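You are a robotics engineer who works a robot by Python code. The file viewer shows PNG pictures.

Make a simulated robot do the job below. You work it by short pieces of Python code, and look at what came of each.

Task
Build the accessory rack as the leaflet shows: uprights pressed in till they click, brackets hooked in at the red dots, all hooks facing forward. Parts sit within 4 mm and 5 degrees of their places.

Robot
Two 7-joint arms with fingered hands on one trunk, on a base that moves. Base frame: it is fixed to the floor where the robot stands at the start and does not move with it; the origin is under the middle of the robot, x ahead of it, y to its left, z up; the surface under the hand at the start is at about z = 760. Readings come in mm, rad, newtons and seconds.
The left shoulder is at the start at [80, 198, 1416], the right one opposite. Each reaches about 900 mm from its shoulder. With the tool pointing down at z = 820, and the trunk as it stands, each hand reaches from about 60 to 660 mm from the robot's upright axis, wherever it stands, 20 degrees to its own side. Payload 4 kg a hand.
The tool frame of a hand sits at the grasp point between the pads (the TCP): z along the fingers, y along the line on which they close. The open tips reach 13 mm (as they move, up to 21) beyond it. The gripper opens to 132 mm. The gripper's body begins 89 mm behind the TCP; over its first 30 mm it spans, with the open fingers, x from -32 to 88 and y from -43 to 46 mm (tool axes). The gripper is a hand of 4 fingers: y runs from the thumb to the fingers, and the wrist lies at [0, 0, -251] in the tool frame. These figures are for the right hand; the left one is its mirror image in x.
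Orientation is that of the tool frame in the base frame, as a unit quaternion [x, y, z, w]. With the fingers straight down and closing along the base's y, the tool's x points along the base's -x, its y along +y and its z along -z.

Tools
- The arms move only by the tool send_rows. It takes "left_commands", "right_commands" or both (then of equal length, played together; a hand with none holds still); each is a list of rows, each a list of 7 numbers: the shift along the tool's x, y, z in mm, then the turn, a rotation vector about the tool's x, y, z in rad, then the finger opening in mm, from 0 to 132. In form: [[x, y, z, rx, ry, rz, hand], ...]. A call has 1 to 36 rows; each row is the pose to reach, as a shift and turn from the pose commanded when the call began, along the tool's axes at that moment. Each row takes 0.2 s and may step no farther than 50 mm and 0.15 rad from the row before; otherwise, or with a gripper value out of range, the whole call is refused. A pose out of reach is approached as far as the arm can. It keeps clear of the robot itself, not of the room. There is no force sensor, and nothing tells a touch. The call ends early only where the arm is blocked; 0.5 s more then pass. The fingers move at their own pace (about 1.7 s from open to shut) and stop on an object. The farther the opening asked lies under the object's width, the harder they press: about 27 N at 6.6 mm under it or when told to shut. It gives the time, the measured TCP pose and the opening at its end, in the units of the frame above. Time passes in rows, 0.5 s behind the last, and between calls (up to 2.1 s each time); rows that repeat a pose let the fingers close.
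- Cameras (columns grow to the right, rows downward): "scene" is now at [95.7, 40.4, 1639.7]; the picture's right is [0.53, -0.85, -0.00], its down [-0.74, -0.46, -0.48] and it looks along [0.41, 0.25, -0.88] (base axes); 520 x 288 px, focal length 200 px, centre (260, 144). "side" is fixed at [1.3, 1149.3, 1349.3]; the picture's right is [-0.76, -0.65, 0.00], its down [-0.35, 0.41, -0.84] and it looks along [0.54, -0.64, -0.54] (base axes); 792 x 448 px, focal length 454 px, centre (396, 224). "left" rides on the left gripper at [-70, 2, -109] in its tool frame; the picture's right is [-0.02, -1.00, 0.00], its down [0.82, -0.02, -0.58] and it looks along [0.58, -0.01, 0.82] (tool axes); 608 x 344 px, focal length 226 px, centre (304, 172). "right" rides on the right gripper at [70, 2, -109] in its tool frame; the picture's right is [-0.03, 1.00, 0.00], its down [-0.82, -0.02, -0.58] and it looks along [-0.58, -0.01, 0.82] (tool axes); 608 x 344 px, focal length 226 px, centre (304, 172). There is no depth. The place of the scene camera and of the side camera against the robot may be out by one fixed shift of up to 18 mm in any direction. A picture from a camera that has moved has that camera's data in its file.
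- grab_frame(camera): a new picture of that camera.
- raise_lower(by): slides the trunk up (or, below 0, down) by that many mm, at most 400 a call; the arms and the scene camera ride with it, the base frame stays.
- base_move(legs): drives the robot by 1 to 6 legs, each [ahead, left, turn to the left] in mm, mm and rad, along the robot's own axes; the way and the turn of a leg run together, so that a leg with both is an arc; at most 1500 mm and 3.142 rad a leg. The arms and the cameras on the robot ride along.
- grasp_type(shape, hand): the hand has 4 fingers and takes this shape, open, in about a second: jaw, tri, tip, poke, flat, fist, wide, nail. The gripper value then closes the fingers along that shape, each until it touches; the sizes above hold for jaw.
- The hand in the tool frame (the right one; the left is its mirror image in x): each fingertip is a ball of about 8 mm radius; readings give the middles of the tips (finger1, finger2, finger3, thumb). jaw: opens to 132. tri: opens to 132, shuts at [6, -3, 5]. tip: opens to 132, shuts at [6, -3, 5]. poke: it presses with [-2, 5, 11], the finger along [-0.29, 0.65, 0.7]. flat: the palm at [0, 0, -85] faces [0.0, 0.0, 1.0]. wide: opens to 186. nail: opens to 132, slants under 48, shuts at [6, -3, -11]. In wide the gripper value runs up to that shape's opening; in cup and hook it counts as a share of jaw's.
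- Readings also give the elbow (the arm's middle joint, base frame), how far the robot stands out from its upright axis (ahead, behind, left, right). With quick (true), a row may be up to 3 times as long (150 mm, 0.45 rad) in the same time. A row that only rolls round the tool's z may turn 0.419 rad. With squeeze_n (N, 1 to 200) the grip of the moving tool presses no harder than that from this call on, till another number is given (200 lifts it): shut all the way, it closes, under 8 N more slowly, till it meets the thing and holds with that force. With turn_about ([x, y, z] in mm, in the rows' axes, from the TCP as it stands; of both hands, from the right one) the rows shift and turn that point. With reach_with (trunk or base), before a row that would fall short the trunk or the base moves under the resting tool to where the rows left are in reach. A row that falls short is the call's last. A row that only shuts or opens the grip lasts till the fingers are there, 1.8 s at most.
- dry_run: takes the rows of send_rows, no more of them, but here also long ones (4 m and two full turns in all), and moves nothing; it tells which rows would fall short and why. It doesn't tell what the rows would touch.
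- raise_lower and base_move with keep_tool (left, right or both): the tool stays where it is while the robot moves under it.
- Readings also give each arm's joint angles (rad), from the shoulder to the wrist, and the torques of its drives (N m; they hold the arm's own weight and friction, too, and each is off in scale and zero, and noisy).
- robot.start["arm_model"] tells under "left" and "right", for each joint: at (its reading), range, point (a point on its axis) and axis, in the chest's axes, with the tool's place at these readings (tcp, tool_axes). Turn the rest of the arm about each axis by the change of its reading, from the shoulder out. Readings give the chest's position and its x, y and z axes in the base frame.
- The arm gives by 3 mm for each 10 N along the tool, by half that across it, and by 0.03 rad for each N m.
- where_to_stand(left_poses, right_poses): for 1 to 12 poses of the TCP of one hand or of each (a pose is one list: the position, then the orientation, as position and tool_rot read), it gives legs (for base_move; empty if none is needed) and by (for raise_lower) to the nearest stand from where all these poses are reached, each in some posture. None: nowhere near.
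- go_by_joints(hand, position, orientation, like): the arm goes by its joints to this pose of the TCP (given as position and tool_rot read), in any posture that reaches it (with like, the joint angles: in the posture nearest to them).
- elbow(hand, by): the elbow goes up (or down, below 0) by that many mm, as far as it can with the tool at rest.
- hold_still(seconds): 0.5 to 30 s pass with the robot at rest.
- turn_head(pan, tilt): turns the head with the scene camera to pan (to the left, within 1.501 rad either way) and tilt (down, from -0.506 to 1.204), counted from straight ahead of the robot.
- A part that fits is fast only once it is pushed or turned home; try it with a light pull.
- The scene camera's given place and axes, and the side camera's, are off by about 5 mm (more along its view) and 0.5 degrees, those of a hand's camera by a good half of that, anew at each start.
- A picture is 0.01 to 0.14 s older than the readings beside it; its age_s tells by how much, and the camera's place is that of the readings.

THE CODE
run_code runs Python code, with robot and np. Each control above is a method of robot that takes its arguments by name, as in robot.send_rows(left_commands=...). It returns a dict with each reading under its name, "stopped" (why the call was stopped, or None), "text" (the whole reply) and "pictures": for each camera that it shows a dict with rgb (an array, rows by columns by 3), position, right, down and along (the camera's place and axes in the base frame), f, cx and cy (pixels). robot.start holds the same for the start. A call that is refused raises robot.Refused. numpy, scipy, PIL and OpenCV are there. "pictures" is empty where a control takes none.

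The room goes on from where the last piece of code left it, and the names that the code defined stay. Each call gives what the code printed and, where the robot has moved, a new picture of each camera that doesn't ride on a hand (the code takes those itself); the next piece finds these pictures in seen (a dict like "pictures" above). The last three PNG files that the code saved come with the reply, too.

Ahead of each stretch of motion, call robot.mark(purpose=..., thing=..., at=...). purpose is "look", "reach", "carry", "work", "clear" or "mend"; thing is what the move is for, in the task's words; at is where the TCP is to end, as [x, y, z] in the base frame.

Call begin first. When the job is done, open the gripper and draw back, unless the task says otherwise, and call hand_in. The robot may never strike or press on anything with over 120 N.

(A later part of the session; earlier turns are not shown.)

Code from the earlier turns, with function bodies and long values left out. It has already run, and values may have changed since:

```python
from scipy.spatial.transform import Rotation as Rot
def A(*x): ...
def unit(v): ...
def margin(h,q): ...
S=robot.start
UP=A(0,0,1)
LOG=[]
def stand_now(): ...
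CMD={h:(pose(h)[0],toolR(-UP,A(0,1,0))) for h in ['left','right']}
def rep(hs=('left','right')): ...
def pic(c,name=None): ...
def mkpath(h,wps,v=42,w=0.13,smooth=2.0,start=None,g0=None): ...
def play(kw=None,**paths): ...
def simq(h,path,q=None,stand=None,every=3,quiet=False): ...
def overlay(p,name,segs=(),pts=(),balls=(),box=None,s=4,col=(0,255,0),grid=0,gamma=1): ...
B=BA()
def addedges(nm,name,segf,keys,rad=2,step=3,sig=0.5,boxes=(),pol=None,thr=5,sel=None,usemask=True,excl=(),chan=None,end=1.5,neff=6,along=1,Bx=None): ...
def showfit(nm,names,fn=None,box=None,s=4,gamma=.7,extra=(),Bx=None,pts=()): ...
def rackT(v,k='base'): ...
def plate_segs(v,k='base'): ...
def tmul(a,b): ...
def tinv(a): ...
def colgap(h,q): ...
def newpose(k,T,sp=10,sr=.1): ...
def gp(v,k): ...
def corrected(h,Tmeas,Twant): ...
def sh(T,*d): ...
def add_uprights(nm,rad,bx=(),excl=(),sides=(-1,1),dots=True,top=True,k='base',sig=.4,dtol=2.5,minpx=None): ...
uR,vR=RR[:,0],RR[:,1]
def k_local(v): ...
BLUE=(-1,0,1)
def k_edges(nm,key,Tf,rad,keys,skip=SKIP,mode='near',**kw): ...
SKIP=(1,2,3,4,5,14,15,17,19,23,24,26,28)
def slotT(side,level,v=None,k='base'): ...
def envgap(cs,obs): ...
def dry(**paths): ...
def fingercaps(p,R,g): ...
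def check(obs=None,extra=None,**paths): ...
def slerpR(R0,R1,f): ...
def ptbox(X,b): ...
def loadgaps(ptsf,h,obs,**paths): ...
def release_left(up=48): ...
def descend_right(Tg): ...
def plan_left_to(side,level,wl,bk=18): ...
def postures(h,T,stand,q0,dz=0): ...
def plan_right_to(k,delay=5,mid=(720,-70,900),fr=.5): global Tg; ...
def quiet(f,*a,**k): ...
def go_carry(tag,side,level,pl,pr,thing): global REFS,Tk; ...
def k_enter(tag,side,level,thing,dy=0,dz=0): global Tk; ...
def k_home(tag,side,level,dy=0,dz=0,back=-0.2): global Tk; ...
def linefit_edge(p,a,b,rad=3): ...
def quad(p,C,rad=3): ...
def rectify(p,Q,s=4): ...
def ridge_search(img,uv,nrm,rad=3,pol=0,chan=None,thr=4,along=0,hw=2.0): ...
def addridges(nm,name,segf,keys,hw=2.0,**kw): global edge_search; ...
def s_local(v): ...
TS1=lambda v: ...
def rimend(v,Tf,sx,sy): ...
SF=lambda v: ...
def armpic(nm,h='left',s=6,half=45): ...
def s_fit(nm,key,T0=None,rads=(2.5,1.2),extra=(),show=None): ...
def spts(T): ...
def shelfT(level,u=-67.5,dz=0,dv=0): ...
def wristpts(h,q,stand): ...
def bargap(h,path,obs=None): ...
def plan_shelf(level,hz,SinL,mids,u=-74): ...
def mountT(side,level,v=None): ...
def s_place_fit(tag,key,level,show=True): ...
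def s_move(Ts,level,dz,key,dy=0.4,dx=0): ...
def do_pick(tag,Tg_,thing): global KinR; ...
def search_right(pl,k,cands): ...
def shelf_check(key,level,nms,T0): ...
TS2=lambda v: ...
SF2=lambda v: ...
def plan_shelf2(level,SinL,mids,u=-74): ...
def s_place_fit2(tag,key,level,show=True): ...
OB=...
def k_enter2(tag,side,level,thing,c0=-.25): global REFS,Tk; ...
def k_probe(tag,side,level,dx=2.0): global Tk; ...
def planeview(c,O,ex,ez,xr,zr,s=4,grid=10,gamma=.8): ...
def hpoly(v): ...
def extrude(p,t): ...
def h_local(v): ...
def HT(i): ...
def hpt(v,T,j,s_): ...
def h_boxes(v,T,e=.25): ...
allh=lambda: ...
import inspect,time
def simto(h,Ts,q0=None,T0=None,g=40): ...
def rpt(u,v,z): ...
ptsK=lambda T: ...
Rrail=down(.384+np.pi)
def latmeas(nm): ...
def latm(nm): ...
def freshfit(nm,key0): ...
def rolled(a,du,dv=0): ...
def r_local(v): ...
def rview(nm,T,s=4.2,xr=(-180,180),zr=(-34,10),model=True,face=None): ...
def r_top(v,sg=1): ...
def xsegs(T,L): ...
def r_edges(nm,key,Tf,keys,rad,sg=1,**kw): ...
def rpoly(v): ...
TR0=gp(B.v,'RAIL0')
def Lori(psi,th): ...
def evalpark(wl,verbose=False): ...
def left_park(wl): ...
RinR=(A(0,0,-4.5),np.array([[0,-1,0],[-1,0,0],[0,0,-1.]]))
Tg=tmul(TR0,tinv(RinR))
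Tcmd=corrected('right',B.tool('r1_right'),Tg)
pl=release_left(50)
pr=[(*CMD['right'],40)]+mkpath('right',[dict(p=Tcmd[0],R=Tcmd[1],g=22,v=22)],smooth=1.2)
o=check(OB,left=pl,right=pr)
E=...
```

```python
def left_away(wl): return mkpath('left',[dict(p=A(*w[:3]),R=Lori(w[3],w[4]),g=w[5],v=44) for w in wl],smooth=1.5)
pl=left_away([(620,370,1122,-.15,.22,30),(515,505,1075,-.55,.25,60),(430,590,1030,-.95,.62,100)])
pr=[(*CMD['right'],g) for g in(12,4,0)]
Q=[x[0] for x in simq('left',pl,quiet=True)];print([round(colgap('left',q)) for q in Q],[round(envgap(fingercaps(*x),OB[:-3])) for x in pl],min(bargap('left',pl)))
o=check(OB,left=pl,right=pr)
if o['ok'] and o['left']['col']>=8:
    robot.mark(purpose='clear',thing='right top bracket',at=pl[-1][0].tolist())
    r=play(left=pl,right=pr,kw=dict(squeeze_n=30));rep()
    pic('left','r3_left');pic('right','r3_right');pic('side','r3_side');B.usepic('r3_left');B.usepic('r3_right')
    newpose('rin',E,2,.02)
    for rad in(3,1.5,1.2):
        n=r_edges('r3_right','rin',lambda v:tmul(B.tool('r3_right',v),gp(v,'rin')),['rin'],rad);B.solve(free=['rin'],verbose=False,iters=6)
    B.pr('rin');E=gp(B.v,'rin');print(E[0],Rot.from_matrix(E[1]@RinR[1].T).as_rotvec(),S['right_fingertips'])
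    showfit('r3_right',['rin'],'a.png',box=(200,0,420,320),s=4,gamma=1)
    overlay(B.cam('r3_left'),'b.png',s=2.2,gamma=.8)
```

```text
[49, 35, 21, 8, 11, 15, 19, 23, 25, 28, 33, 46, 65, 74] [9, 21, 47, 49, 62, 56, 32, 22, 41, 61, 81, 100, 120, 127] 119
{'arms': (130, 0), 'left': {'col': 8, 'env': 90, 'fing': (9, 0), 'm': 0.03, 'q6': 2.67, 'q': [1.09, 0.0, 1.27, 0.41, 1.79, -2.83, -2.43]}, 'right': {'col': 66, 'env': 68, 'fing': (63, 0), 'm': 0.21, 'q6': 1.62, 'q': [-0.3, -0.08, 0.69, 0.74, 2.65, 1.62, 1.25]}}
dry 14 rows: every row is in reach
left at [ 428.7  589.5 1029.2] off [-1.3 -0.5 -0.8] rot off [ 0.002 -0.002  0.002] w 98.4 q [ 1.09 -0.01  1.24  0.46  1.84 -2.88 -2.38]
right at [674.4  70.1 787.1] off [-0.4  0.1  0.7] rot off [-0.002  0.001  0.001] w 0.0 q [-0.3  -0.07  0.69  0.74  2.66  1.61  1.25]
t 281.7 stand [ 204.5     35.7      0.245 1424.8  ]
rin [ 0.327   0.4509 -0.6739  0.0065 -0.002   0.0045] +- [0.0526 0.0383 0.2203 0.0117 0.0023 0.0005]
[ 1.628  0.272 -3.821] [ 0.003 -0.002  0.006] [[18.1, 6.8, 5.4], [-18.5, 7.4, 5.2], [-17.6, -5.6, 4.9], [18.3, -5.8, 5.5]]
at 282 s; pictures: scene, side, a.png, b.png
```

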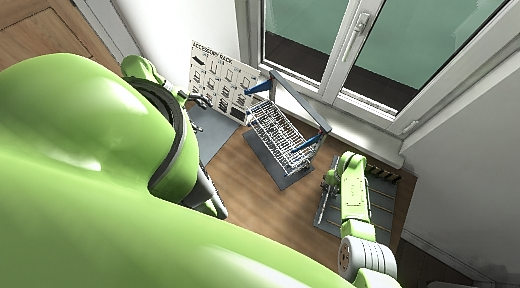

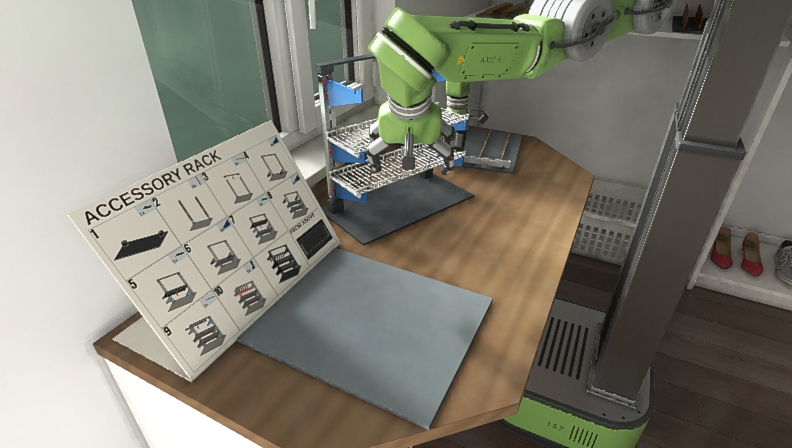

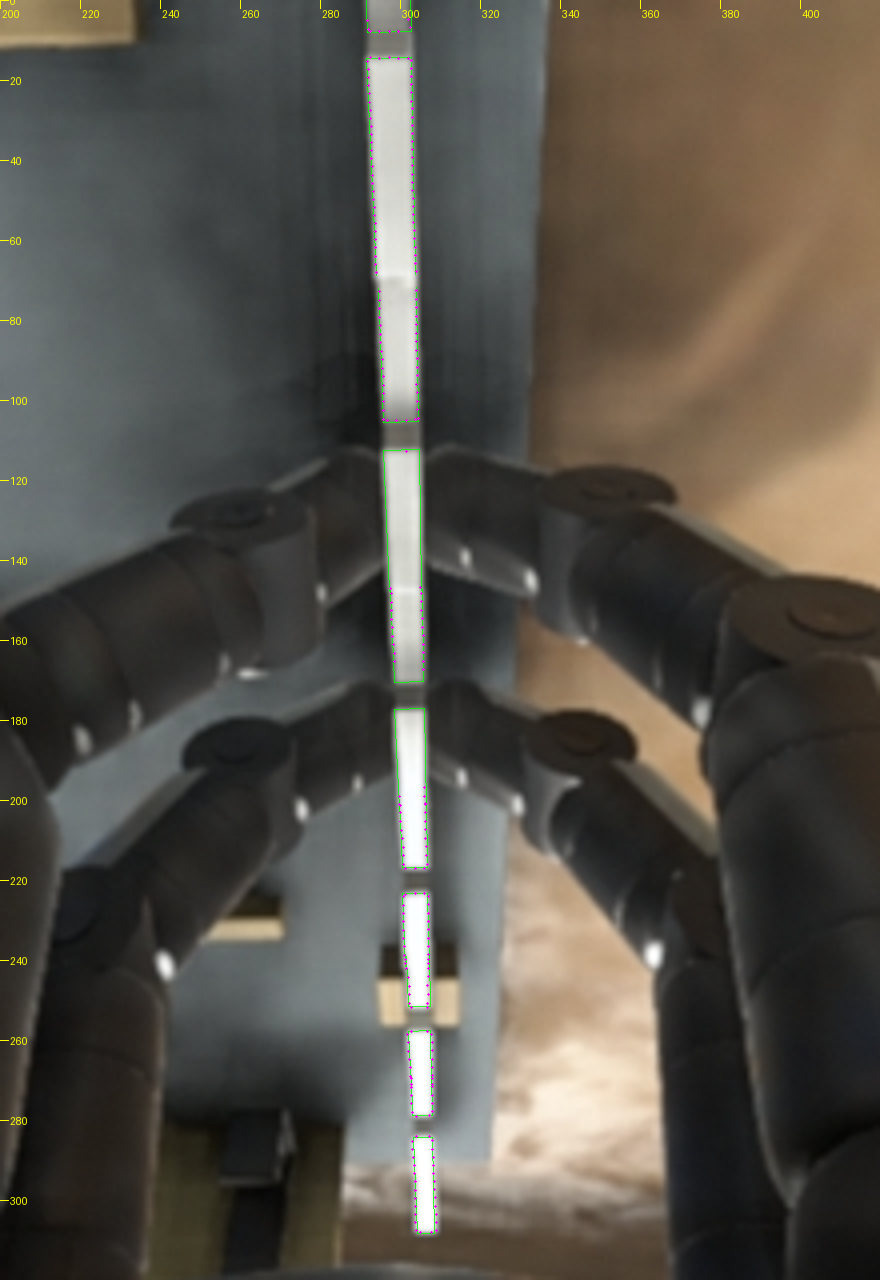

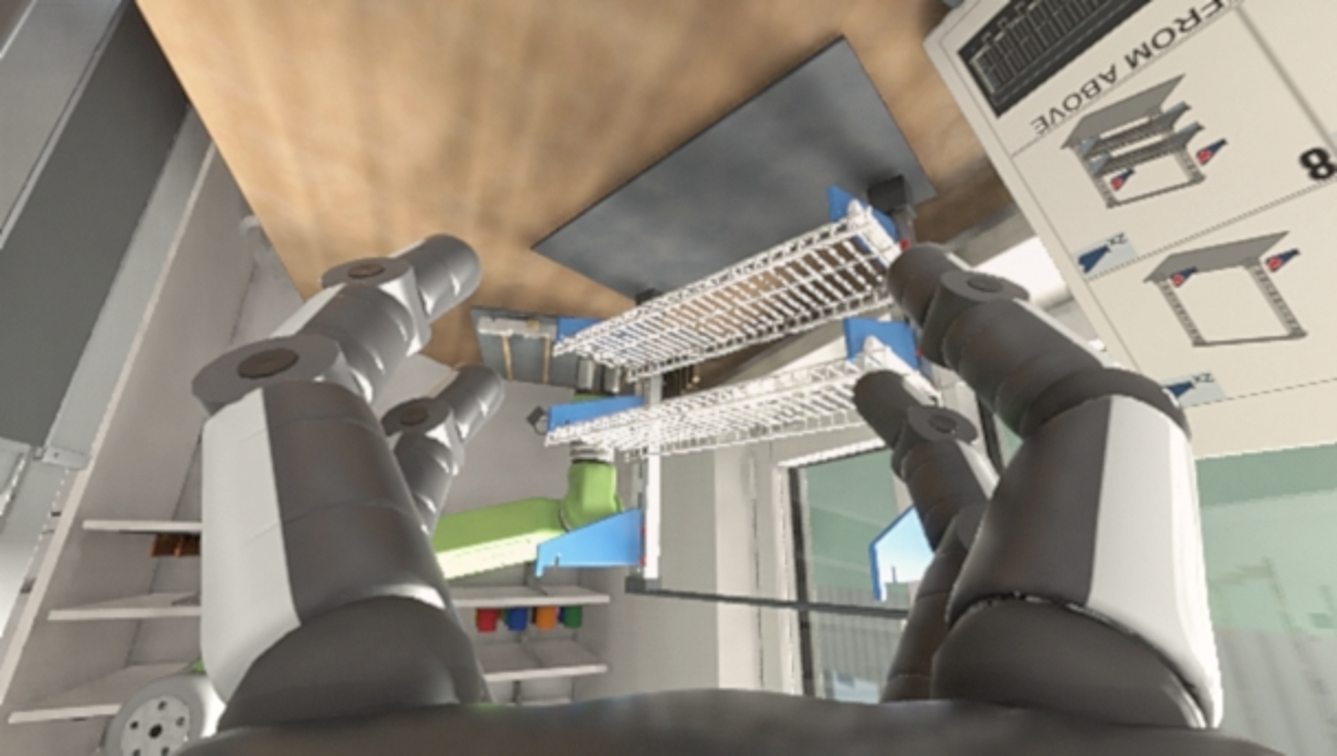

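```python
for l in LOG[-40:]:
    f=A(l['right_fingertips']);g=A(l['left_fingertips'])
    print(round(l['time'],1) if 'time' in l else '',l['right_gripper_width'],(f[0,1]-f[3,1]).round(1),(f[1,1]-f[2,1]).round(1),'|',l['left_gripper_width'],(g[0,1]-g[3,1]).round(1),(g[1,1]-g[2,1]).round(1))
```

```text
70.7 87.8 87.3 | 0.8 12.5 14.3
 70.7 87.8 87.3 | 0.8 12.5 12.6
 70.7 87.8 87.3 | 0.8 12.5 14.7
 70.7 87.8 87.3 | 0.8 12.5 13.0
 70.7 87.8 87.3 | 0.8 12.5 13.0
 70.7 87.8 87.3 | 130.2 149.0 148.3
 70.7 87.8 87.3 | 108.6 121.3 121.2
 70.7 87.8 87.3 | 107.7 121.3 121.2
 70.7 87.8 87.3 | 107.7 120.8 121.2
 70.7 87.8 87.3 | 107.7 120.8 121.2
 70.7 87.8 87.3 | 130.4 146.4 145.2
 52.4 62.7 73.5 | 130.4 146.4 145.2
 47.6 56.1 66.1 | 26.0 42.3 41.7
 47.9 57.3 66.1 | 0.0 14.1 13.8
 70.8 85.7 87.1 | 0.0 14.1 13.3
 71.0 87.9 88.6 | 0.0 13.3 13.3
 71.0 87.9 88.6 | 0.0 13.3 13.3
 71.0 87.9 88.6 | 0.0 13.3 13.3
 71.0 87.9 88.6 | 0.0 13.3 13.3
 71.0 87.9 88.6 | 0.0 13.3 13.3
 71.0 87.9 88.6 | 0.0 13.3 13.3
 71.0 87.9 88.6 | 0.0 13.3 13.3
 71.0 87.9 88.6 | 25.8 41.9 41.5
 52.2 62.7 71.9 | 25.8 41.9 41.5
 48.7 56.8 68.1 | 25.9 41.9 41.5
 48.7 56.8 67.2 | 1.8 12.9 11.6
 71.3 87.4 89.2 | 1.8 12.9 11.6
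 40.1 54.7 54.9 | 1.7 12.9 11.6
 40.1 54.7 54.9 | 1.7 12.9 11.6
 40.1 54.7 54.9 | 1.7 12.9 11.6
 40.1 54.7 54.9 | 2.3 12.9 11.6
 40.1 54.7 54.9 | 2.3 12.9 11.6
 40.1 54.7 54.9 | 2.3 12.9 11.6
 40.1 54.7 54.9 | 2.3 12.9 11.6
 40.1 54.7 54.9 | 2.3 12.9 12.9
 40.1 54.7 54.9 | 2.7 12.9 11.7
 40.1 54.7 54.9 | 2.7 12.9 13.6
 40.1 54.7 54.9 | 2.7 12.9 15.1
 20.1 31.1 27.3 | 26.1 40.9 41.6
 0.0 12.6 13.0 | 98.4 115.2 116.4
at 282 s; pictures: none, as the robot has not moved
```

```python
RIN=gp(B.v,'rin')
RL=np.array([(0,y,z) for y in np.linspace(-167,167,35) for z in(0,-22)],float)
ptsR=lambda T:xsegs(tmul(T,RIN),RL)
# right top bracket as it hangs now
for nm in['r2_left']:
    newpose('KR',mountT(-1,2),1,.02)
    for rad in(2.5,1.5,1.2): k_edges(nm,'KR',lambda v:gp(v,'KR'),rad,['KR'],skip=SKIP,mode='sil',chan=BLUE);B.solve(free=['KR'],verbose=False,iters=5)
    B.pr('KR')
for sd in(1,-1):
    T=mountT(sd,2);print(sd,(rackT(B.v)[1].T@(T[0]+T[1]@A(-104.7,0,0)-rackT(B.v)[0])).round(2),T[0]+T[1]@A(-104.7,0,0))
def railT(dz=0,du=0,dv=0):
    a,b=[mountT(sd,2)[0]+mountT(sd,2)[1]@A(-104.7,0,0) for sd in(1,-1)];Y=unit(a-b);X=unit(np.cross(Y,UP));Z=np.cross(X,Y)
    return ((a+b)/2+Z*(10+dz)+X*du+Y*dv,np.c_[X,Y,Z])
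print(railT())
Th=tmul(railT(19),tinv(RIN));p0,R0=CMD['right'];print(Th)
def plan_rail(wl):
    return mkpath('right',[dict(p=p0+A(0,0,14),v=10),dict(p=p0+A(0,0,70),v=30)]+[dict(p=A(*w[:3]),R=slerpR(R0,Th[1],w[3])) for w in wl]+[dict(p=Th[0]+A(0,0,22),R=Th[1],v=36),dict(p=Th[0],R=Th[1],v=14)],v=42,w=.12)
for wl in([(600,90,1010,.15),(550,190,1135,.65),(570,300,1145,.95)],[(620,90,1030,.1),(575,170,1145,.55),(580,300,1145,.95)]):
    pr=plan_rail(wl);print(len(pr));loadgaps(ptsR,'right',OB,right=pr);check(OB,right=pr)
```

```text
KR [-0.0199 -0.0772 -0.1192  0.0164 -0.0096  0.0071] +- [0.8844 0.2296 0.9653 0.0051 0.0162 0.0013]
1 [-113.91  151.74  325.61] [ 620.476  526.748 1093.966]
-1 [-113.51 -149.46  325.87] [ 562.548  231.166 1094.227]
(array([ 591.514,  378.966, 1104.096]), array([[ 0.981,  0.192,  0.   ],
       [-0.192,  0.981,  0.001],
       [ 0.   , -0.001,  1.   ]]))
(array([ 592.074,  380.522, 1119.27 ]), array([[-0.186, -0.983, -0.004],
       [-0.983,  0.186, -0.002],
       [ 0.003,  0.003, -1.   ]]))
21
load-env [0, 0, 8, 26, 39, 73, 73, 57, 31, 0, 0, 0, 7, 18, 21, 23, 23, 20, 11, 2, 0]
load-arm [532, 526, 511, 489, 462, 430, 396, 366, 340, 318, 298, 280, 265, 259, 236, 204, 183, 170, 161, 158, 156]
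{'arms': (140, 20), 'right': {'col': 60, 'env': 66, 'fing': (17, 12), 'm': 0.03, 'q6': 1.62, 'q': [-0.85, 0.71, 0.68, 0.51, 2.19, 2.46, 0.33]}}
dry 21 rows: right hand would fall short: row 13 (row 13: joint 3, 6 at its end (1 is at the shoulder); short by 23.0 mm and 0.07 rad; another posture of the arm reaches the last pose; with reach_with the robot looks for a place from which the rows are in reach)
21
load-env [0, 0, 10, 26, 42, 77, 81, 69, 50, 18, 0, 0, 13, 24, 24, 24, 23, 20, 12, 2, 0]
load-arm [532, 525, 510, 487, 457, 425, 392, 361, 336, 315, 298, 283, 274, 271, 253, 217, 190, 172, 162, 158, 156]
{'arms': (140, 20), 'right': {'col': 60, 'env': 66, 'fing': (29, 13), 'm': 0.03, 'q6': 1.62, 'q': [-0.85, 0.71, 0.69, 0.51, 2.19, 2.46, 0.34]}}
dry 21 rows: right hand would fall short: row 12, 13 (row 12: joint 3, 6 at its end (1 is at the shoulder); short by 19.0 mm and 0.052 rad; another posture of the arm reaches the last pose; with reach_with the robot looks for a place from which the rows are in reach)
at 282 s; pictures: scene, side
```

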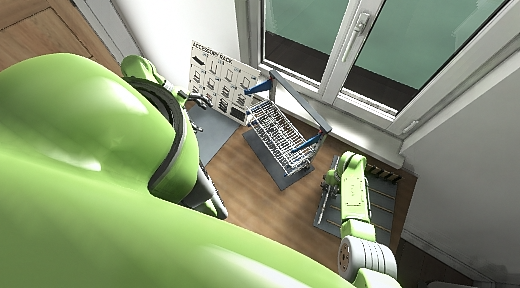

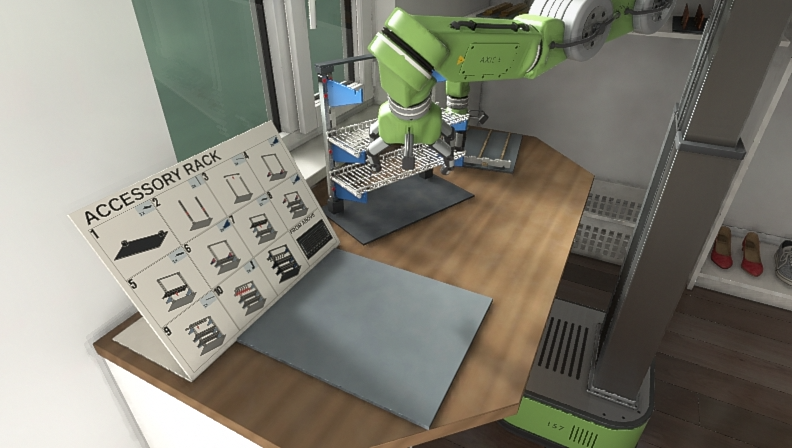

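```python
def evalr(pr,ptsf,obs,verbose=True):
    o=simq('right',pr,quiet=True);Q=[x[0] for x in o]
    e=[round(min(ptbox(ptsf(x[:2]),b).min() for b in obs)) for x in pr];m=[round(float(margin('right',q)[4:].min()),2) for q in Q];fg=[round(envgap(fingercaps(*x),OB[:-3])) for x in pr]
    print(len(pr),'env',e,'\n  m',min(m),int(np.argmin(m)),'err',round(max(x[1] for x in o),1),'col',round(min(colgap('right',q) for q in Q)),'fing',min(fg[:-3]))
def plan_rail(wl):
    return mkpath('right',[dict(p=p0+A(0,0,14),v=10),dict(p=p0+A(-8,-3,65),v=30)]+[dict(p=A(*w[:3]),R=slerpR(R0,Th[1],w[3])) for w in wl]+[dict(p=Th[0]+A(0,0,22)-8*uR,R=Th[1],v=30),dict(p=Th[0],R=Th[1],v=14)],v=44,w=.13)
for wl in([(550,80,950,.3),(495,210,1030,.85),(535,375,1140,1)],[(540,100,970,.35),(495,230,1050,.88),(540,370,1145,1)],[(540,110,990,.35),(500,250,1090,.9),(550,350,1145,1)]):
    pr=plan_rail(wl);evalr(pr,ptsR,OB)
```

```text
21 env [0, 0, 11, 30, 53, 61, 28, 0, 0, 0, 10, 29, 38, 40, 39, 34, 26, 19, 12, 2, 0] 
  m 0.21 0 err 0.0 col 60 fing 3
21 env [0, 0, 9, 30, 53, 60, 25, 0, 0, 0, 12, 26, 40, 40, 37, 32, 26, 20, 11, 2, 0] 
  m 0.21 0 err 0.0 col 60 fing 2
20 env [0, 0, 11, 31, 57, 58, 24, 0, 0, 9, 0, 24, 38, 33, 25, 23, 20, 12, 2, 0] 
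  m 0.21 0 err 0.0 col 60 fing -8
at 282 s; pictures: none, as the robot has not moved
```

```python
SR=A(330.6,-139.7,0);st=stand_now();q0=A(S['right_joint angles'])
def tiltR(R,p,th):
    d=unit((p-SR)*A(1,1,0));return Rot.from_rotvec(np.cross(d,UP)*th).as_matrix()@R
for th in(-.2,0,.15,.3):
    row=[]
    for xy in[(640,60),(674,69),(700,100),(660,160),(690,170),(600,220),(640,240)]:
        p=A(*xy,1140);Ts=[(A(674,69,900),R0),(p,tiltR(slerpR(R0,Th[1],.3),p,th))];o=simto('right',Ts,q0,CMD['right']);q=o[-1][0];row.append((round(float(q[5]),2),round(o[-1][1])))
    print(th,row)
```

```text
-0.2 [(2.83, 60), (2.83, 31), (2.83, 1), (2.83, 1), (2.8, 0), (2.83, 1), (2.75, 0)]
0 [(2.83, 24), (2.83, 16), (2.78, 0), (2.74, 0), (2.65, 0), (2.71, 0), (2.64, 0)]
0.15 [(2.83, 4), (2.77, 0), (2.59, 0), (2.57, 0), (2.52, 0), (2.58, 0), (2.51, 0)]
0.3 [(2.51, 0), (2.45, 0), (2.39, 0), (2.4, 0), (2.36, 0), (2.41, 0), (2.36, 0)]
at 282 s; pictures: none, as the robot has not moved
```

```python
def plan_rail(wl):
    return mkpath('right',[dict(p=p0+A(0,0,14),v=10),dict(p=p0+A(-6,-2,65),v=30)]+[dict(p=A(*w[:3]),R=tiltR(slerpR(R0,Th[1],w[3]),A(*w[:3]),w[4])) for w in wl]+[dict(p=Th[0]+A(0,0,22),R=Th[1],v=34),dict(p=Th[0],R=Th[1],v=14)],v=44,w=.12)
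for wl in([(660,85,1095,.05,.22),(625,170,1155,.5,.2),(595,300,1155,.92,.06)],[(655,90,1110,.05,.22),(620,200,1160,.6,.18),(595,310,1155,.95,.04)],[(650,85,1120,.1,.25),(610,220,1160,.7,.15)]):
    pr=plan_rail(wl);evalr(pr,ptsR,OB)
```

```text
23 env [0, 0, 8, 25, 41, 83, 98, 95, 91, 81, 58, 26, 11, 20, 29, 31, 30, 28, 25, 20, 12, 2, 0] 
  m 0.21 0 err 0.0 col 59 fing 25
23 env [0, 0, 9, 25, 43, 87, 96, 91, 86, 77, 55, 25, 9, 18, 30, 35, 32, 30, 27, 21, 12, 2, 0] 
  m 0.21 0 err 0.0 col 59 fing 21
23 env [0, 0, 9, 26, 46, 91, 96, 91, 86, 78, 55, 24, 10, 18, 31, 34, 29, 24, 22, 19, 12, 2, 0] 
  m 0.21 0 err 0.0 col 59 fing 22
at 282 s; pictures: none, as the robot has not moved
```

```python
for wl in([(655,70,1105,.0,.25),(620,140,1165,.4,.22),(595,290,1158,.9,.06)],[(650,70,1110,.0,.25),(610,150,1165,.42,.24),(592,300,1156,.92,.06)]):
    pr=plan_rail(wl);evalr(pr,ptsR,OB)
o=check(OB,right=pr);loadgaps(ptsR,'right',OB,right=pr)
print([round(min(ptbox(ptsR(x[:2]),b).min() for b in OB[:-3])) for x in pr])
print(np.round([x[0] for x in pr[-5:]],1))
```

```text
23 env [0, 0, 11, 25, 45, 91, 105, 104, 103, 93, 67, 39, 32, 33, 37, 38, 34, 31, 26, 21, 12, 2, 0] 
  m 0.04 13 err 0.0 col 59 fing 42
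23 env [0, 0, 11, 25, 46, 92, 104, 103, 101, 92, 66, 36, 32, 37, 41, 37, 33, 30, 26, 21, 12, 2, 0] 
  m 0.09 13 err 0.0 col 59 fing 42
{'arms': (140, 22), 'right': {'col': 59, 'env': 68, 'fing': (42, 15), 'm': 0.09, 'q6': 1.62, 'q': [-0.85, 0.71, 0.71, 0.48, 2.21, 2.44, 0.35]}}
dry 23 rows: every row is in reach
load-env [0, 0, 11, 25, 46, 92, 104, 103, 101, 92, 66, 36, 32, 37, 41, 37, 33, 30, 26, 21, 12, 2, 0]
load-arm [532, 525, 508, 484, 458, 430, 404, 380, 357, 338, 324, 313, 304, 296, 290, 286, 272, 233, 201, 177, 163, 158, 156]
[25, 25, 25, 25, 46, 92, 104, 103, 101, 92, 66, 36, 32, 37, 41, 37, 33, 30, 26, 21, 12, 2, 0]
[[ 592.   333.7 1149.8]
 [ 592.1  363.8 1143.2]
 [ 592.1  379.  1133. ]
 [ 592.1  380.5 1122.9]
 [ 592.1  380.5 1119.3]]
at 282 s; pictures: scene, side
```

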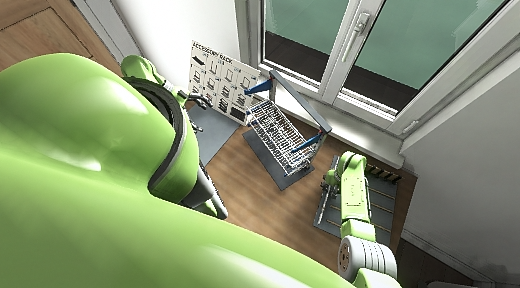

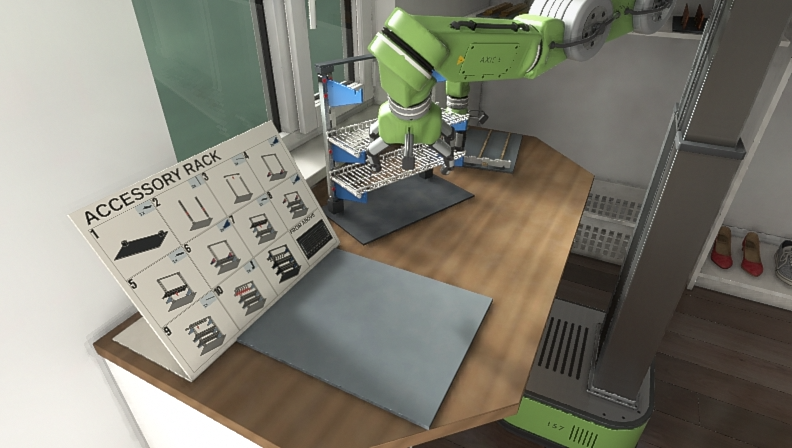

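```python
robot.mark(purpose='carry',thing='rail',at=tmul(railT(0),tinv(RIN))[0].tolist())
r=play(right=pr);rep();REFS=LOG[-1]
for c in('right','left','side'): pic(c,'r4_'+c)
B.usepic('r4_right');B.usepic('r4_left')
newpose('rin4',RIN,2,.02)
for rad in(3,1.5,1.2):
    n=r_edges('r4_right','rin4',lambda v:tmul(B.tool('r4_right',v),gp(v,'rin4')),['rin4'],rad);B.solve(free=['rin4'],verbose=False,iters=6)
B.pr('rin4')
ks=lambda sd:[tuple(x) for x in xsegs(mountT(sd,2),k_local(B.v))]
showfit('r4_right',['rin4'],'a.png',box=(180,0,520,330),s=4,gamma=1,extra=ks(1))
Tr=tmul(B.tool('r4_right'),gp(B.v,'rin4'))
overlay(B.cam('r4_left'),'b.png',segs=ks(1)+ks(-1)+[tuple(x) for x in xsegs(Tr,r_local(B.v))],box=(220,200,440,320),s=7,gamma=.9)
```

```text
left at [ 427.8  590.5 1030.2] off [-2.2  0.5  0.2] rot off [-0.    -0.002  0.002] w 98.7 q [ 1.09 -0.02  1.23  0.48  1.84 -2.88 -2.38]
right at [ 591.7  379.5 1120.2] off [-0.4 -1.   0.9] rot off [ 0.001 -0.002  0.   ] w 0.0 q [-0.85  0.68  0.79  0.41  2.24  2.4   0.38]
t 287.3 stand [ 204.1     37.2      0.245 1428.4  ]
rin4 [-0.3357 -0.2849  0.5062  0.0015 -0.0018  0.0039] +- [0.0628 0.0401 0.2252 0.0123 0.0022 0.0005]
at 287 s; pictures: scene, side, a.png, b.png
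```

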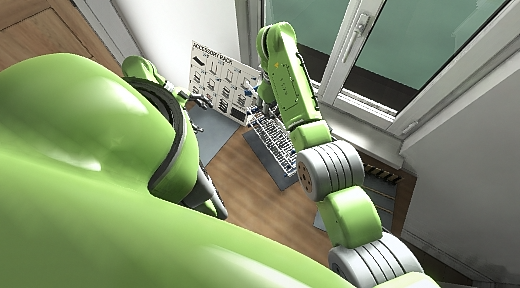

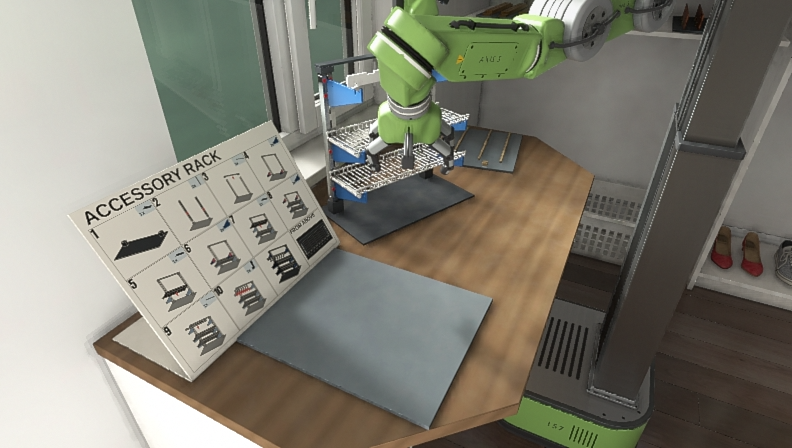

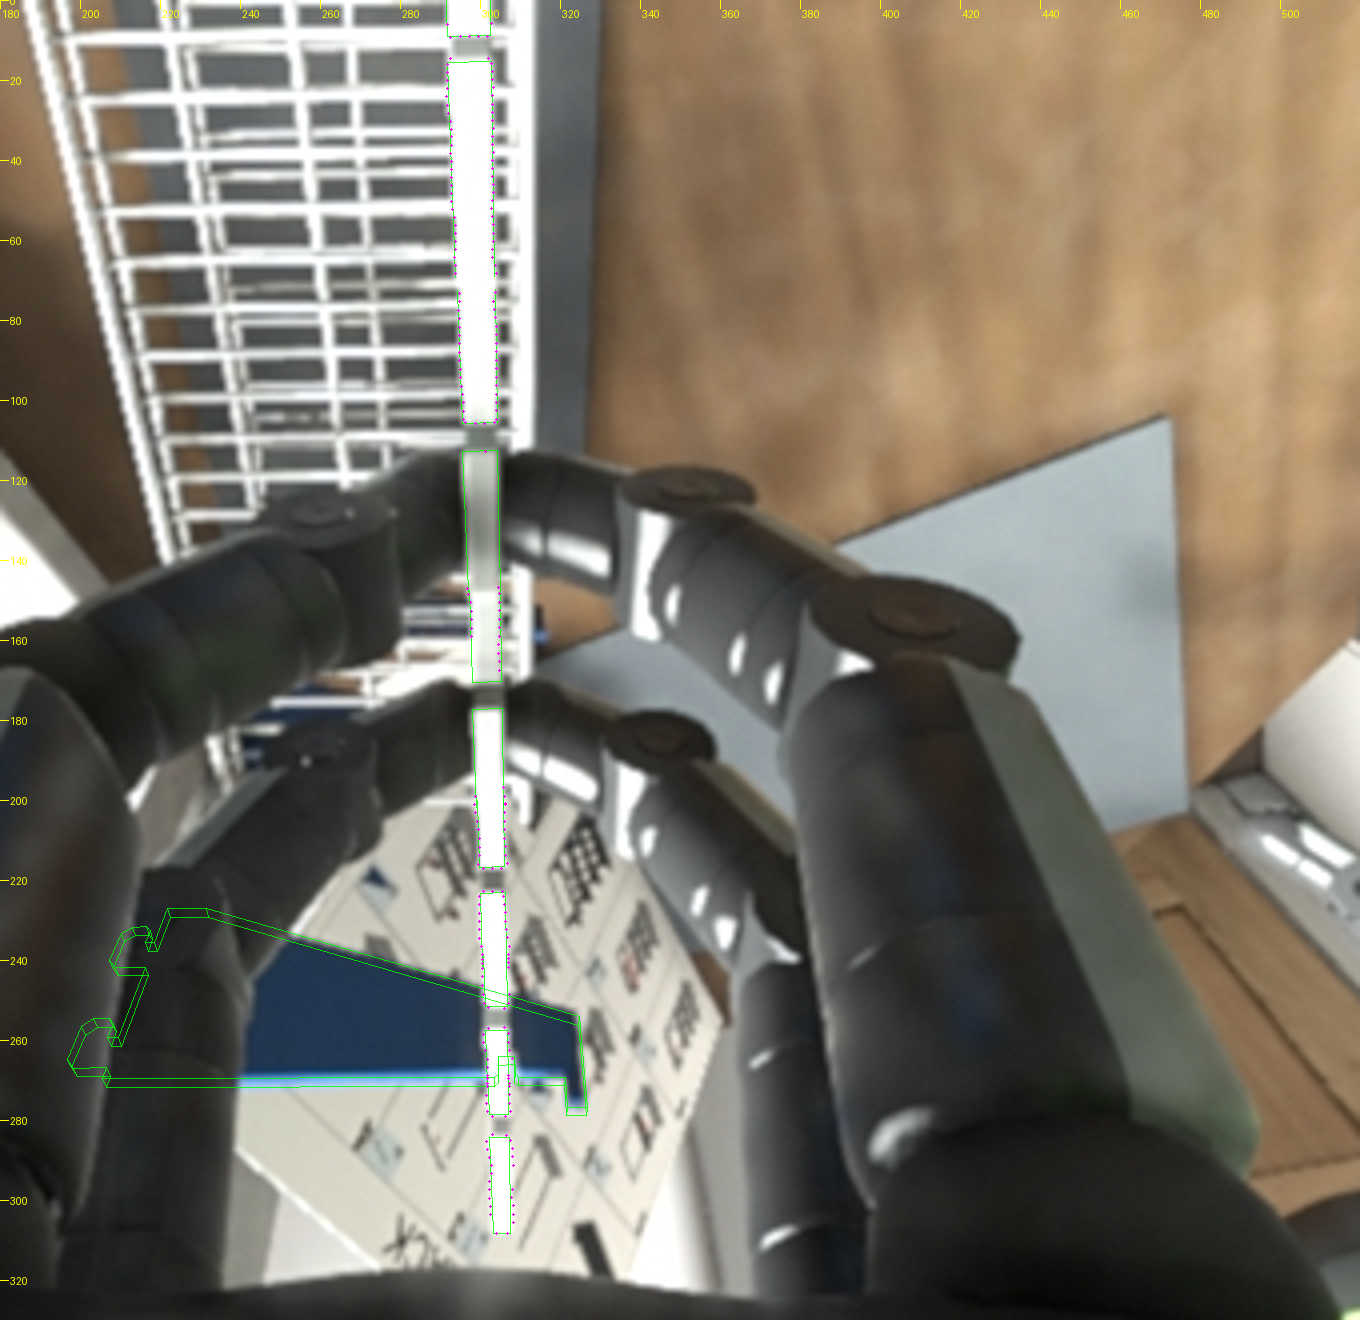

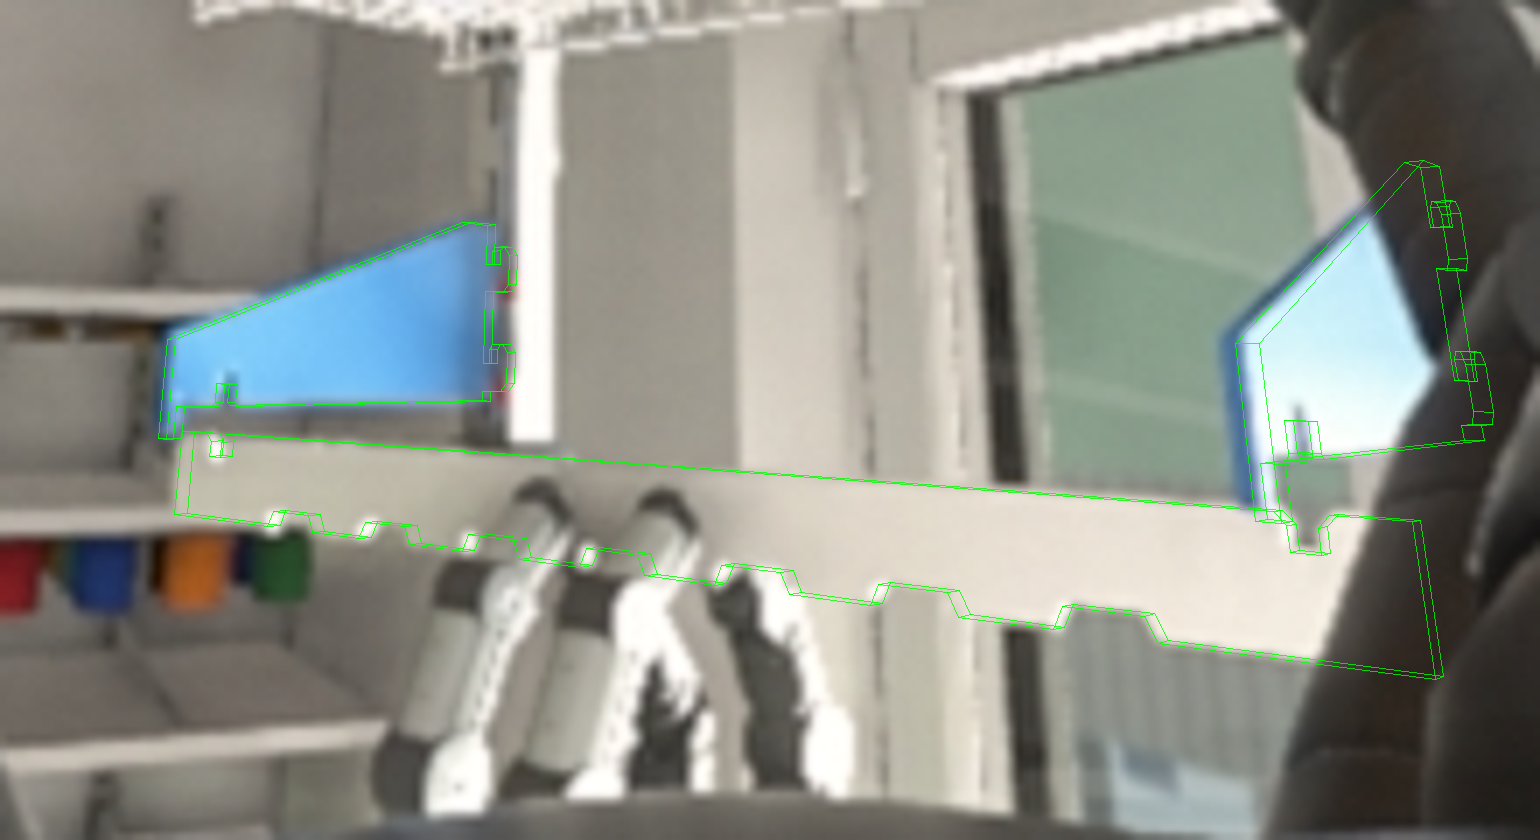

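```python
import types
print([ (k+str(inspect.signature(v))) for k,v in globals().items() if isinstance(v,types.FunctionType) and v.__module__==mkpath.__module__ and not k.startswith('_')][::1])
print([k for k in B.v if not k.startswith(('d_','in_'))])
```

```text
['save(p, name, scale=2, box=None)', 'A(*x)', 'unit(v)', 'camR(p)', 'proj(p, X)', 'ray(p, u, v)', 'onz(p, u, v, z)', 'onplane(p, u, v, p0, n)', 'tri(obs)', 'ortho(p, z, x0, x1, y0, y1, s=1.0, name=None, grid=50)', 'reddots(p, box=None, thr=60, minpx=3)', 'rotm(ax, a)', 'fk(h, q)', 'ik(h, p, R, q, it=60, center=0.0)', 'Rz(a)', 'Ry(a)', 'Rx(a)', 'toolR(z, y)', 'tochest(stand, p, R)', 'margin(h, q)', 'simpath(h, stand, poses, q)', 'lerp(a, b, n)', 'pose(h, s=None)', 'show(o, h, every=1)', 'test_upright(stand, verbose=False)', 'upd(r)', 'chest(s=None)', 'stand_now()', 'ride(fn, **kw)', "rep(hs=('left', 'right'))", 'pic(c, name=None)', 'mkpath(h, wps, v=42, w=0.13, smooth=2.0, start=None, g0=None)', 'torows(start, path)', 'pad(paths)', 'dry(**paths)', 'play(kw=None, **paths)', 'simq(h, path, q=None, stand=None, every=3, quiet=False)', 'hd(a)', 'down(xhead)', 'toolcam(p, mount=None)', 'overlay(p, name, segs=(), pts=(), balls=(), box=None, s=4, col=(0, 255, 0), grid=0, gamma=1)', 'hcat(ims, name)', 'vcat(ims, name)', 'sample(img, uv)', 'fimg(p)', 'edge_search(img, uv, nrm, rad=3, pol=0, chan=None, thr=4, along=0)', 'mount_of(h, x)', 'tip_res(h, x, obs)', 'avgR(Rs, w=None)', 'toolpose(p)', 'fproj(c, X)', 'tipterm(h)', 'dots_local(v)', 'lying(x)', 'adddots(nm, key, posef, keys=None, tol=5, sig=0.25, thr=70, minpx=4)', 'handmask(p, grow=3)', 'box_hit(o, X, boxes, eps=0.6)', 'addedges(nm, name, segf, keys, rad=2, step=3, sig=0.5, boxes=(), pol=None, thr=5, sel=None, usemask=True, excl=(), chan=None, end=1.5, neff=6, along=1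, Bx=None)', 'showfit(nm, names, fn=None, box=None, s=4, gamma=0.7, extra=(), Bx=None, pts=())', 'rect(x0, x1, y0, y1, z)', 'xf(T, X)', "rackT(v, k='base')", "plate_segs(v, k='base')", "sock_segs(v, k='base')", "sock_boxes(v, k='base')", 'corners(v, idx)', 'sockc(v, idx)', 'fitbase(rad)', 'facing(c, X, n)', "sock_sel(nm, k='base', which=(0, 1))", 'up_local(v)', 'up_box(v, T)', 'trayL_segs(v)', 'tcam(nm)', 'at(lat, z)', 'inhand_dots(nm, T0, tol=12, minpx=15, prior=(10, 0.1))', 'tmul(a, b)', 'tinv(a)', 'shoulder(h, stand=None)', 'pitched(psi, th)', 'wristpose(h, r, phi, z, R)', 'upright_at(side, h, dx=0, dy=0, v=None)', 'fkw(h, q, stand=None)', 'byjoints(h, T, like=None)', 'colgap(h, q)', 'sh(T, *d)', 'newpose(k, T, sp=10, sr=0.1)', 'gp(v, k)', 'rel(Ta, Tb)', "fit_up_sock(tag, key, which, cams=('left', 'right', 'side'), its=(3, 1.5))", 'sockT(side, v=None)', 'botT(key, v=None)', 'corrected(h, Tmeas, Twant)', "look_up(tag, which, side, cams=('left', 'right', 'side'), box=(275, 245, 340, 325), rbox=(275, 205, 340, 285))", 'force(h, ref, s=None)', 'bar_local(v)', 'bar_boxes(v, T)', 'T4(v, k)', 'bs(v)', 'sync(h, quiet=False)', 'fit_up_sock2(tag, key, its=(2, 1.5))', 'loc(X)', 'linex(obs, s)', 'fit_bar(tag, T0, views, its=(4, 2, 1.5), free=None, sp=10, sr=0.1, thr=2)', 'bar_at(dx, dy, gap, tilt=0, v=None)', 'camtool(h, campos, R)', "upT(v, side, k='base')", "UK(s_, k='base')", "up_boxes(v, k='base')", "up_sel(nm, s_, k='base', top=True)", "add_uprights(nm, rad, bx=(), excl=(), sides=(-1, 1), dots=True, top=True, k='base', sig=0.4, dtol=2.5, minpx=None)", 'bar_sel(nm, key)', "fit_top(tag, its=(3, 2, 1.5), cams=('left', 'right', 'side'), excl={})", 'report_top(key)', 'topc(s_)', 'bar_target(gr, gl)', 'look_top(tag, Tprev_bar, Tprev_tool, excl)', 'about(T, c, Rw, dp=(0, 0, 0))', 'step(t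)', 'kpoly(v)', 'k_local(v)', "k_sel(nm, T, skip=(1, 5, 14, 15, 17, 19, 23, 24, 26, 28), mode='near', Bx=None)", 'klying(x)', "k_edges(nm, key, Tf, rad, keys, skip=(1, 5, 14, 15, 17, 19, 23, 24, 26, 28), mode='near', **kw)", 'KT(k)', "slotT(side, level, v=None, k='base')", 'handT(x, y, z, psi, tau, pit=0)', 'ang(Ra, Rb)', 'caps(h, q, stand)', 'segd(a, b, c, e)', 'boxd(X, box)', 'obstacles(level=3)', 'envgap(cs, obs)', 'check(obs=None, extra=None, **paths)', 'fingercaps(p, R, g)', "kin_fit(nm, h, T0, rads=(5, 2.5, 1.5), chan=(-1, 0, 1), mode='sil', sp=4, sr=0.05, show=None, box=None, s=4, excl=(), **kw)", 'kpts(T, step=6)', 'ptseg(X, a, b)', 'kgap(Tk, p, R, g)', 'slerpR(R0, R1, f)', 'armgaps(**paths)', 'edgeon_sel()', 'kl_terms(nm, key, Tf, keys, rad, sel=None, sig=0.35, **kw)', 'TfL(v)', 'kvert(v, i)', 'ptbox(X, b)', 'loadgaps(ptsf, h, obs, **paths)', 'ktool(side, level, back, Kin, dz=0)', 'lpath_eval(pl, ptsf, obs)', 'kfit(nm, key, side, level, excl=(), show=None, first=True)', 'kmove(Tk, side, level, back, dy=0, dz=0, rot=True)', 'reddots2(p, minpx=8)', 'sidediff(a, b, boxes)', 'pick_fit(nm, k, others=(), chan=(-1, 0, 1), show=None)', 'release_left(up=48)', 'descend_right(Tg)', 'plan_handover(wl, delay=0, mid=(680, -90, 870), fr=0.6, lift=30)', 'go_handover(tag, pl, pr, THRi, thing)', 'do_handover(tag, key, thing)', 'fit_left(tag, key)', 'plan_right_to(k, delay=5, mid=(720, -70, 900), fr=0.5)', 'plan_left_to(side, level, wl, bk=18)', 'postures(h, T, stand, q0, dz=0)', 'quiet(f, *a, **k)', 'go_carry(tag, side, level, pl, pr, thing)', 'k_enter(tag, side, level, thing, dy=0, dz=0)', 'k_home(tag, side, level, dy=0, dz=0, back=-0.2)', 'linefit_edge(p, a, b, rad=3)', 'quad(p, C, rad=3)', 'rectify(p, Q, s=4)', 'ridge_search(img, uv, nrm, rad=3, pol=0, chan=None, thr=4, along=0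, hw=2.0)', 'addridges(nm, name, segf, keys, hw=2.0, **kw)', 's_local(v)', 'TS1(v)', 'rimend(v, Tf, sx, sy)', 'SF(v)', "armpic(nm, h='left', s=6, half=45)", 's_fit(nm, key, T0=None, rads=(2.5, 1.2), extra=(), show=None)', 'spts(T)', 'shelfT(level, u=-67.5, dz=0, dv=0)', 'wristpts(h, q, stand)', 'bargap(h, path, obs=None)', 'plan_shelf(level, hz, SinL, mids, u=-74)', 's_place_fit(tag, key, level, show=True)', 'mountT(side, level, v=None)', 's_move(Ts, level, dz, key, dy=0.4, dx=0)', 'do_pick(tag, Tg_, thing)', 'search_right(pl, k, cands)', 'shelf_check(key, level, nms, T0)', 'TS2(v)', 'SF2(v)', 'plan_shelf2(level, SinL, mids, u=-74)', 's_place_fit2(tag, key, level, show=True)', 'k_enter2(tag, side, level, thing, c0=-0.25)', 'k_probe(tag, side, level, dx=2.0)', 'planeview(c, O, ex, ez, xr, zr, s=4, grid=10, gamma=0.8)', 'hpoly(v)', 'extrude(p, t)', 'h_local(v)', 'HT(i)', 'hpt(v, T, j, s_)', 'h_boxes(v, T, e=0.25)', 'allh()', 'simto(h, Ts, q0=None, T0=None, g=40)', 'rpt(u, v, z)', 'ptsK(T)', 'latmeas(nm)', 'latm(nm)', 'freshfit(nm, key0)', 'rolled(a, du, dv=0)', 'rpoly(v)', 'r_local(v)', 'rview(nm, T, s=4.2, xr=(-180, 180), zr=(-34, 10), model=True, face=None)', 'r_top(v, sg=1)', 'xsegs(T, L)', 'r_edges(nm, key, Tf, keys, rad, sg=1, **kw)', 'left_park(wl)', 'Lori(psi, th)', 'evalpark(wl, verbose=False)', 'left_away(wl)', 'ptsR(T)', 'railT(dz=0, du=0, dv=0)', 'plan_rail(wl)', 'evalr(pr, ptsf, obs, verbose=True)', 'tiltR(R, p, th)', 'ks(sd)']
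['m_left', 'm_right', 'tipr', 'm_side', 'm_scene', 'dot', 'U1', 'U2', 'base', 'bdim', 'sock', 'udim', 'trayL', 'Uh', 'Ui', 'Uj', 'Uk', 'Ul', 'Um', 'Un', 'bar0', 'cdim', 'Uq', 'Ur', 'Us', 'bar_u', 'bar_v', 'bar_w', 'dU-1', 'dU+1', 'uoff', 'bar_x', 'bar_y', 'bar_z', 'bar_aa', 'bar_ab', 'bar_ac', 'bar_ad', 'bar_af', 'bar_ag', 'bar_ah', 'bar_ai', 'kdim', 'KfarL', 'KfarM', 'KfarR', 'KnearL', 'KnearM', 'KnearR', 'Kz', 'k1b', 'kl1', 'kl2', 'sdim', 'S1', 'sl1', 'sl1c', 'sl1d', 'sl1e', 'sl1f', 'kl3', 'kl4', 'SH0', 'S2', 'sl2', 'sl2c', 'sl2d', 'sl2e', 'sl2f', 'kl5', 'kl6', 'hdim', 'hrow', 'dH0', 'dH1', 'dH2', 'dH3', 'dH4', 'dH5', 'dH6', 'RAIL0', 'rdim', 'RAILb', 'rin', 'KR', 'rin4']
at 287 s; pictures: none, as the robot has not moved
```

```python
for k in('dKL','dKR'): B.add(k,np.zeros(6),[.3,.2,.3,.012,.005,.012])
def KTop(sd):
    def f(v):
        x=v['dKL' if sd>0 else 'dKR'];T=sh(slotT(sd,2,v),0,0,-7.6);R=Rot.from_rotvec(x[3:]).as_matrix();c=A(0,0,-26)
        return tmul(T,(x[:3]+c-R@c,R))
    return f
def r_side(v,sg):
    p=rpoly(v);t=sg*v['rdim'][2]/2;n=len(p);return np.array([((t,*p[i]),(t,*p[(i+1)%n])) for i in range(n)],float)
def r_sil(v,c,T):
    """silhouette: each outline edge on the face from which it is outermost"""
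    p=rpoly(v);t=v['rdim'][2]/2;n=len(p);cl=T[1].T@(c['position']-T[0]);sg=np.sign(cl[0]);o=[]
    for i in range(n):
        a,b=p[i],p[(i+1)%n];d=b-a;nr=A(-d[1],d[0]);o.append(-sg if (cl[1:]-a)@nr>0 else sg)
    return o
def r_outline(nm,name,Tf,keys,rad,**kw):
    sgs=r_sil(B.v,B.cam(nm),Tf(B.v))
    def segf(v):
        p=rpoly(v);t=v['rdim'][2]/2;n=len(p);return xsegs(Tf(v),np.array([((s_*t,*p[i]),(s_*t,*p[(i+1)%n])) for i,s_ in enumerate(sgs)],float))
    return addedges(nm,name,segf,list(keys),rad=rad,step=2,end=.7,**kw)
def refs(nm,rad):
    add_uprights(nm,rad,top=False)
    addedges(nm,'plate',lambda v:plate_segs(v),['base','bdim'],rad=rad,step=4)
print(np.round([rackT(B.v)[1].T@(x[0]-rackT(B.v)[0]) for x in plate_segs(B.v)],1))
TfR=lambda v:tmul(B.tool('r4_right',v),gp(v,'rin4'))
for rad in(3,2,1.5):
    for nm in('r4_left','r3_left','r4_right'):
        refs(nm,rad)
        k_edges(nm,'dKL',KTop(1),rad,['dKL'],skip=SKIP,mode='sil',chan=BLUE,excl=[(295,240,312,290)] if nm=='r4_right' else ())
        if nm!='r4_right': k_edges(nm,'dKR',KTop(-1),rad,['dKR'],skip=SKIP,mode='sil',chan=BLUE)
    k_edges('r2_left','dKR',KTop(-1),rad,['dKR'],skip=SKIP,mode='sil',chan=BLUE);add_uprights('r2_left',rad,top=False)
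    r_outline('r4_left','rail',TfR,['rin4','d_r4_right'],min(rad,1.5),excl=[(285,262,330,320)],thr=4)
    B.solve(free=['d_r4_left','d_r3_left','d_r2_left','d_r4_right','dKL','dKR','rin4'],iters=6,verbose=rad<2,only=lambda n:n.split('@')[-1] in('r4_left','r3_left','r4_right','r2_left') and not n.startswith(('KR@','RAIL')))
B.pr('d_r4_left','d_r4_right','dKL','dKR','rin4')
def rail_err(Tr):
    o=[]
    for sd in(1,-1):
        K=KTop(sd)(B.v);n_=K[0]+K[1]@A(-104.7,0,0);o.append((rackT(B.v)[1].T@(Tr[0]+Tr[1]@A(0,150*sd,-22)-n_)).round(2))
    return o
print(rail_err(TfR(B.v)))
showfit('r4_right',['rin4','dKL','plate'],'a.png',box=(180,0,520,330),s=4,gamma=1)
showfit('r4_left',['rail','dKL','dKR','plate','UP-1','UP+1'],'b.png',box=(220,200,440,320),s=7,gamma=.9)
```

```text
[[-158.9 -179.6    0. ]
 [-158.9  179.6    0. ]
 [  39.3  179.6    0. ]
 [  39.3 -179.6    0. ]]
{'rin4@r4_right': 0.64, 'UP-1@r4_left': 0.75, 'UP+1@r4_left': 1.56, 'plate@r4_left': 0.59, 'dKL@r4_left': 0.95, 'dKR@r4_left': 0.79, 'UP-1@r3_left': 0.8, 'UP+1@r3_left': 1.86, 'plate@r3_left': 0.53, 'dKL@r3_left': 1.35, 'dKR@r3_left': 0.81, 'plate@r4_right': 0.47, 'dKL@r4_right': 0.73, 'dKR@r2_left': 0.45, 'UP-1@r2_left': 0.62, 'UP+1@r2_left': 0.71, 'rail@r4_left': 0.56}
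d_r4_left [-0.2363 -0.8866  0.257  -0.0002 -0.0001  0.0004] +- [0.3522 0.2853 0.3657 0.0008 0.001  0.0009]
d_r4_right [-0.3572 -0.1189  0.2656  0.0002  0.0008 -0.0011] +- [0.2401 0.3456 0.2743 0.0013 0.0009 0.0012]
dKL [ 0.0543  0.0681 -0.2227 -0.0234 -0.0138 -0.0091] +- [0.2476 0.1942 0.2522 0.0085 0.0027 0.0028]
dKR [ 0.413   0.3506  0.0462  0.0204 -0.0045  0.0068] +- [0.2312 0.1226 0.2316 0.0033 0.0028 0.0017]
rin4 [-0.314  -0.274   0.3203  0.0036  0.0028  0.004 ] +- [0.0665 0.0394 0.1849 0.0117 0.0015 0.0005]
[array([ 1.76, -3.63,  9.53]), array([-0.41,  0.09,  8.88])]
at 287 s; pictures: a.png, b.png
```

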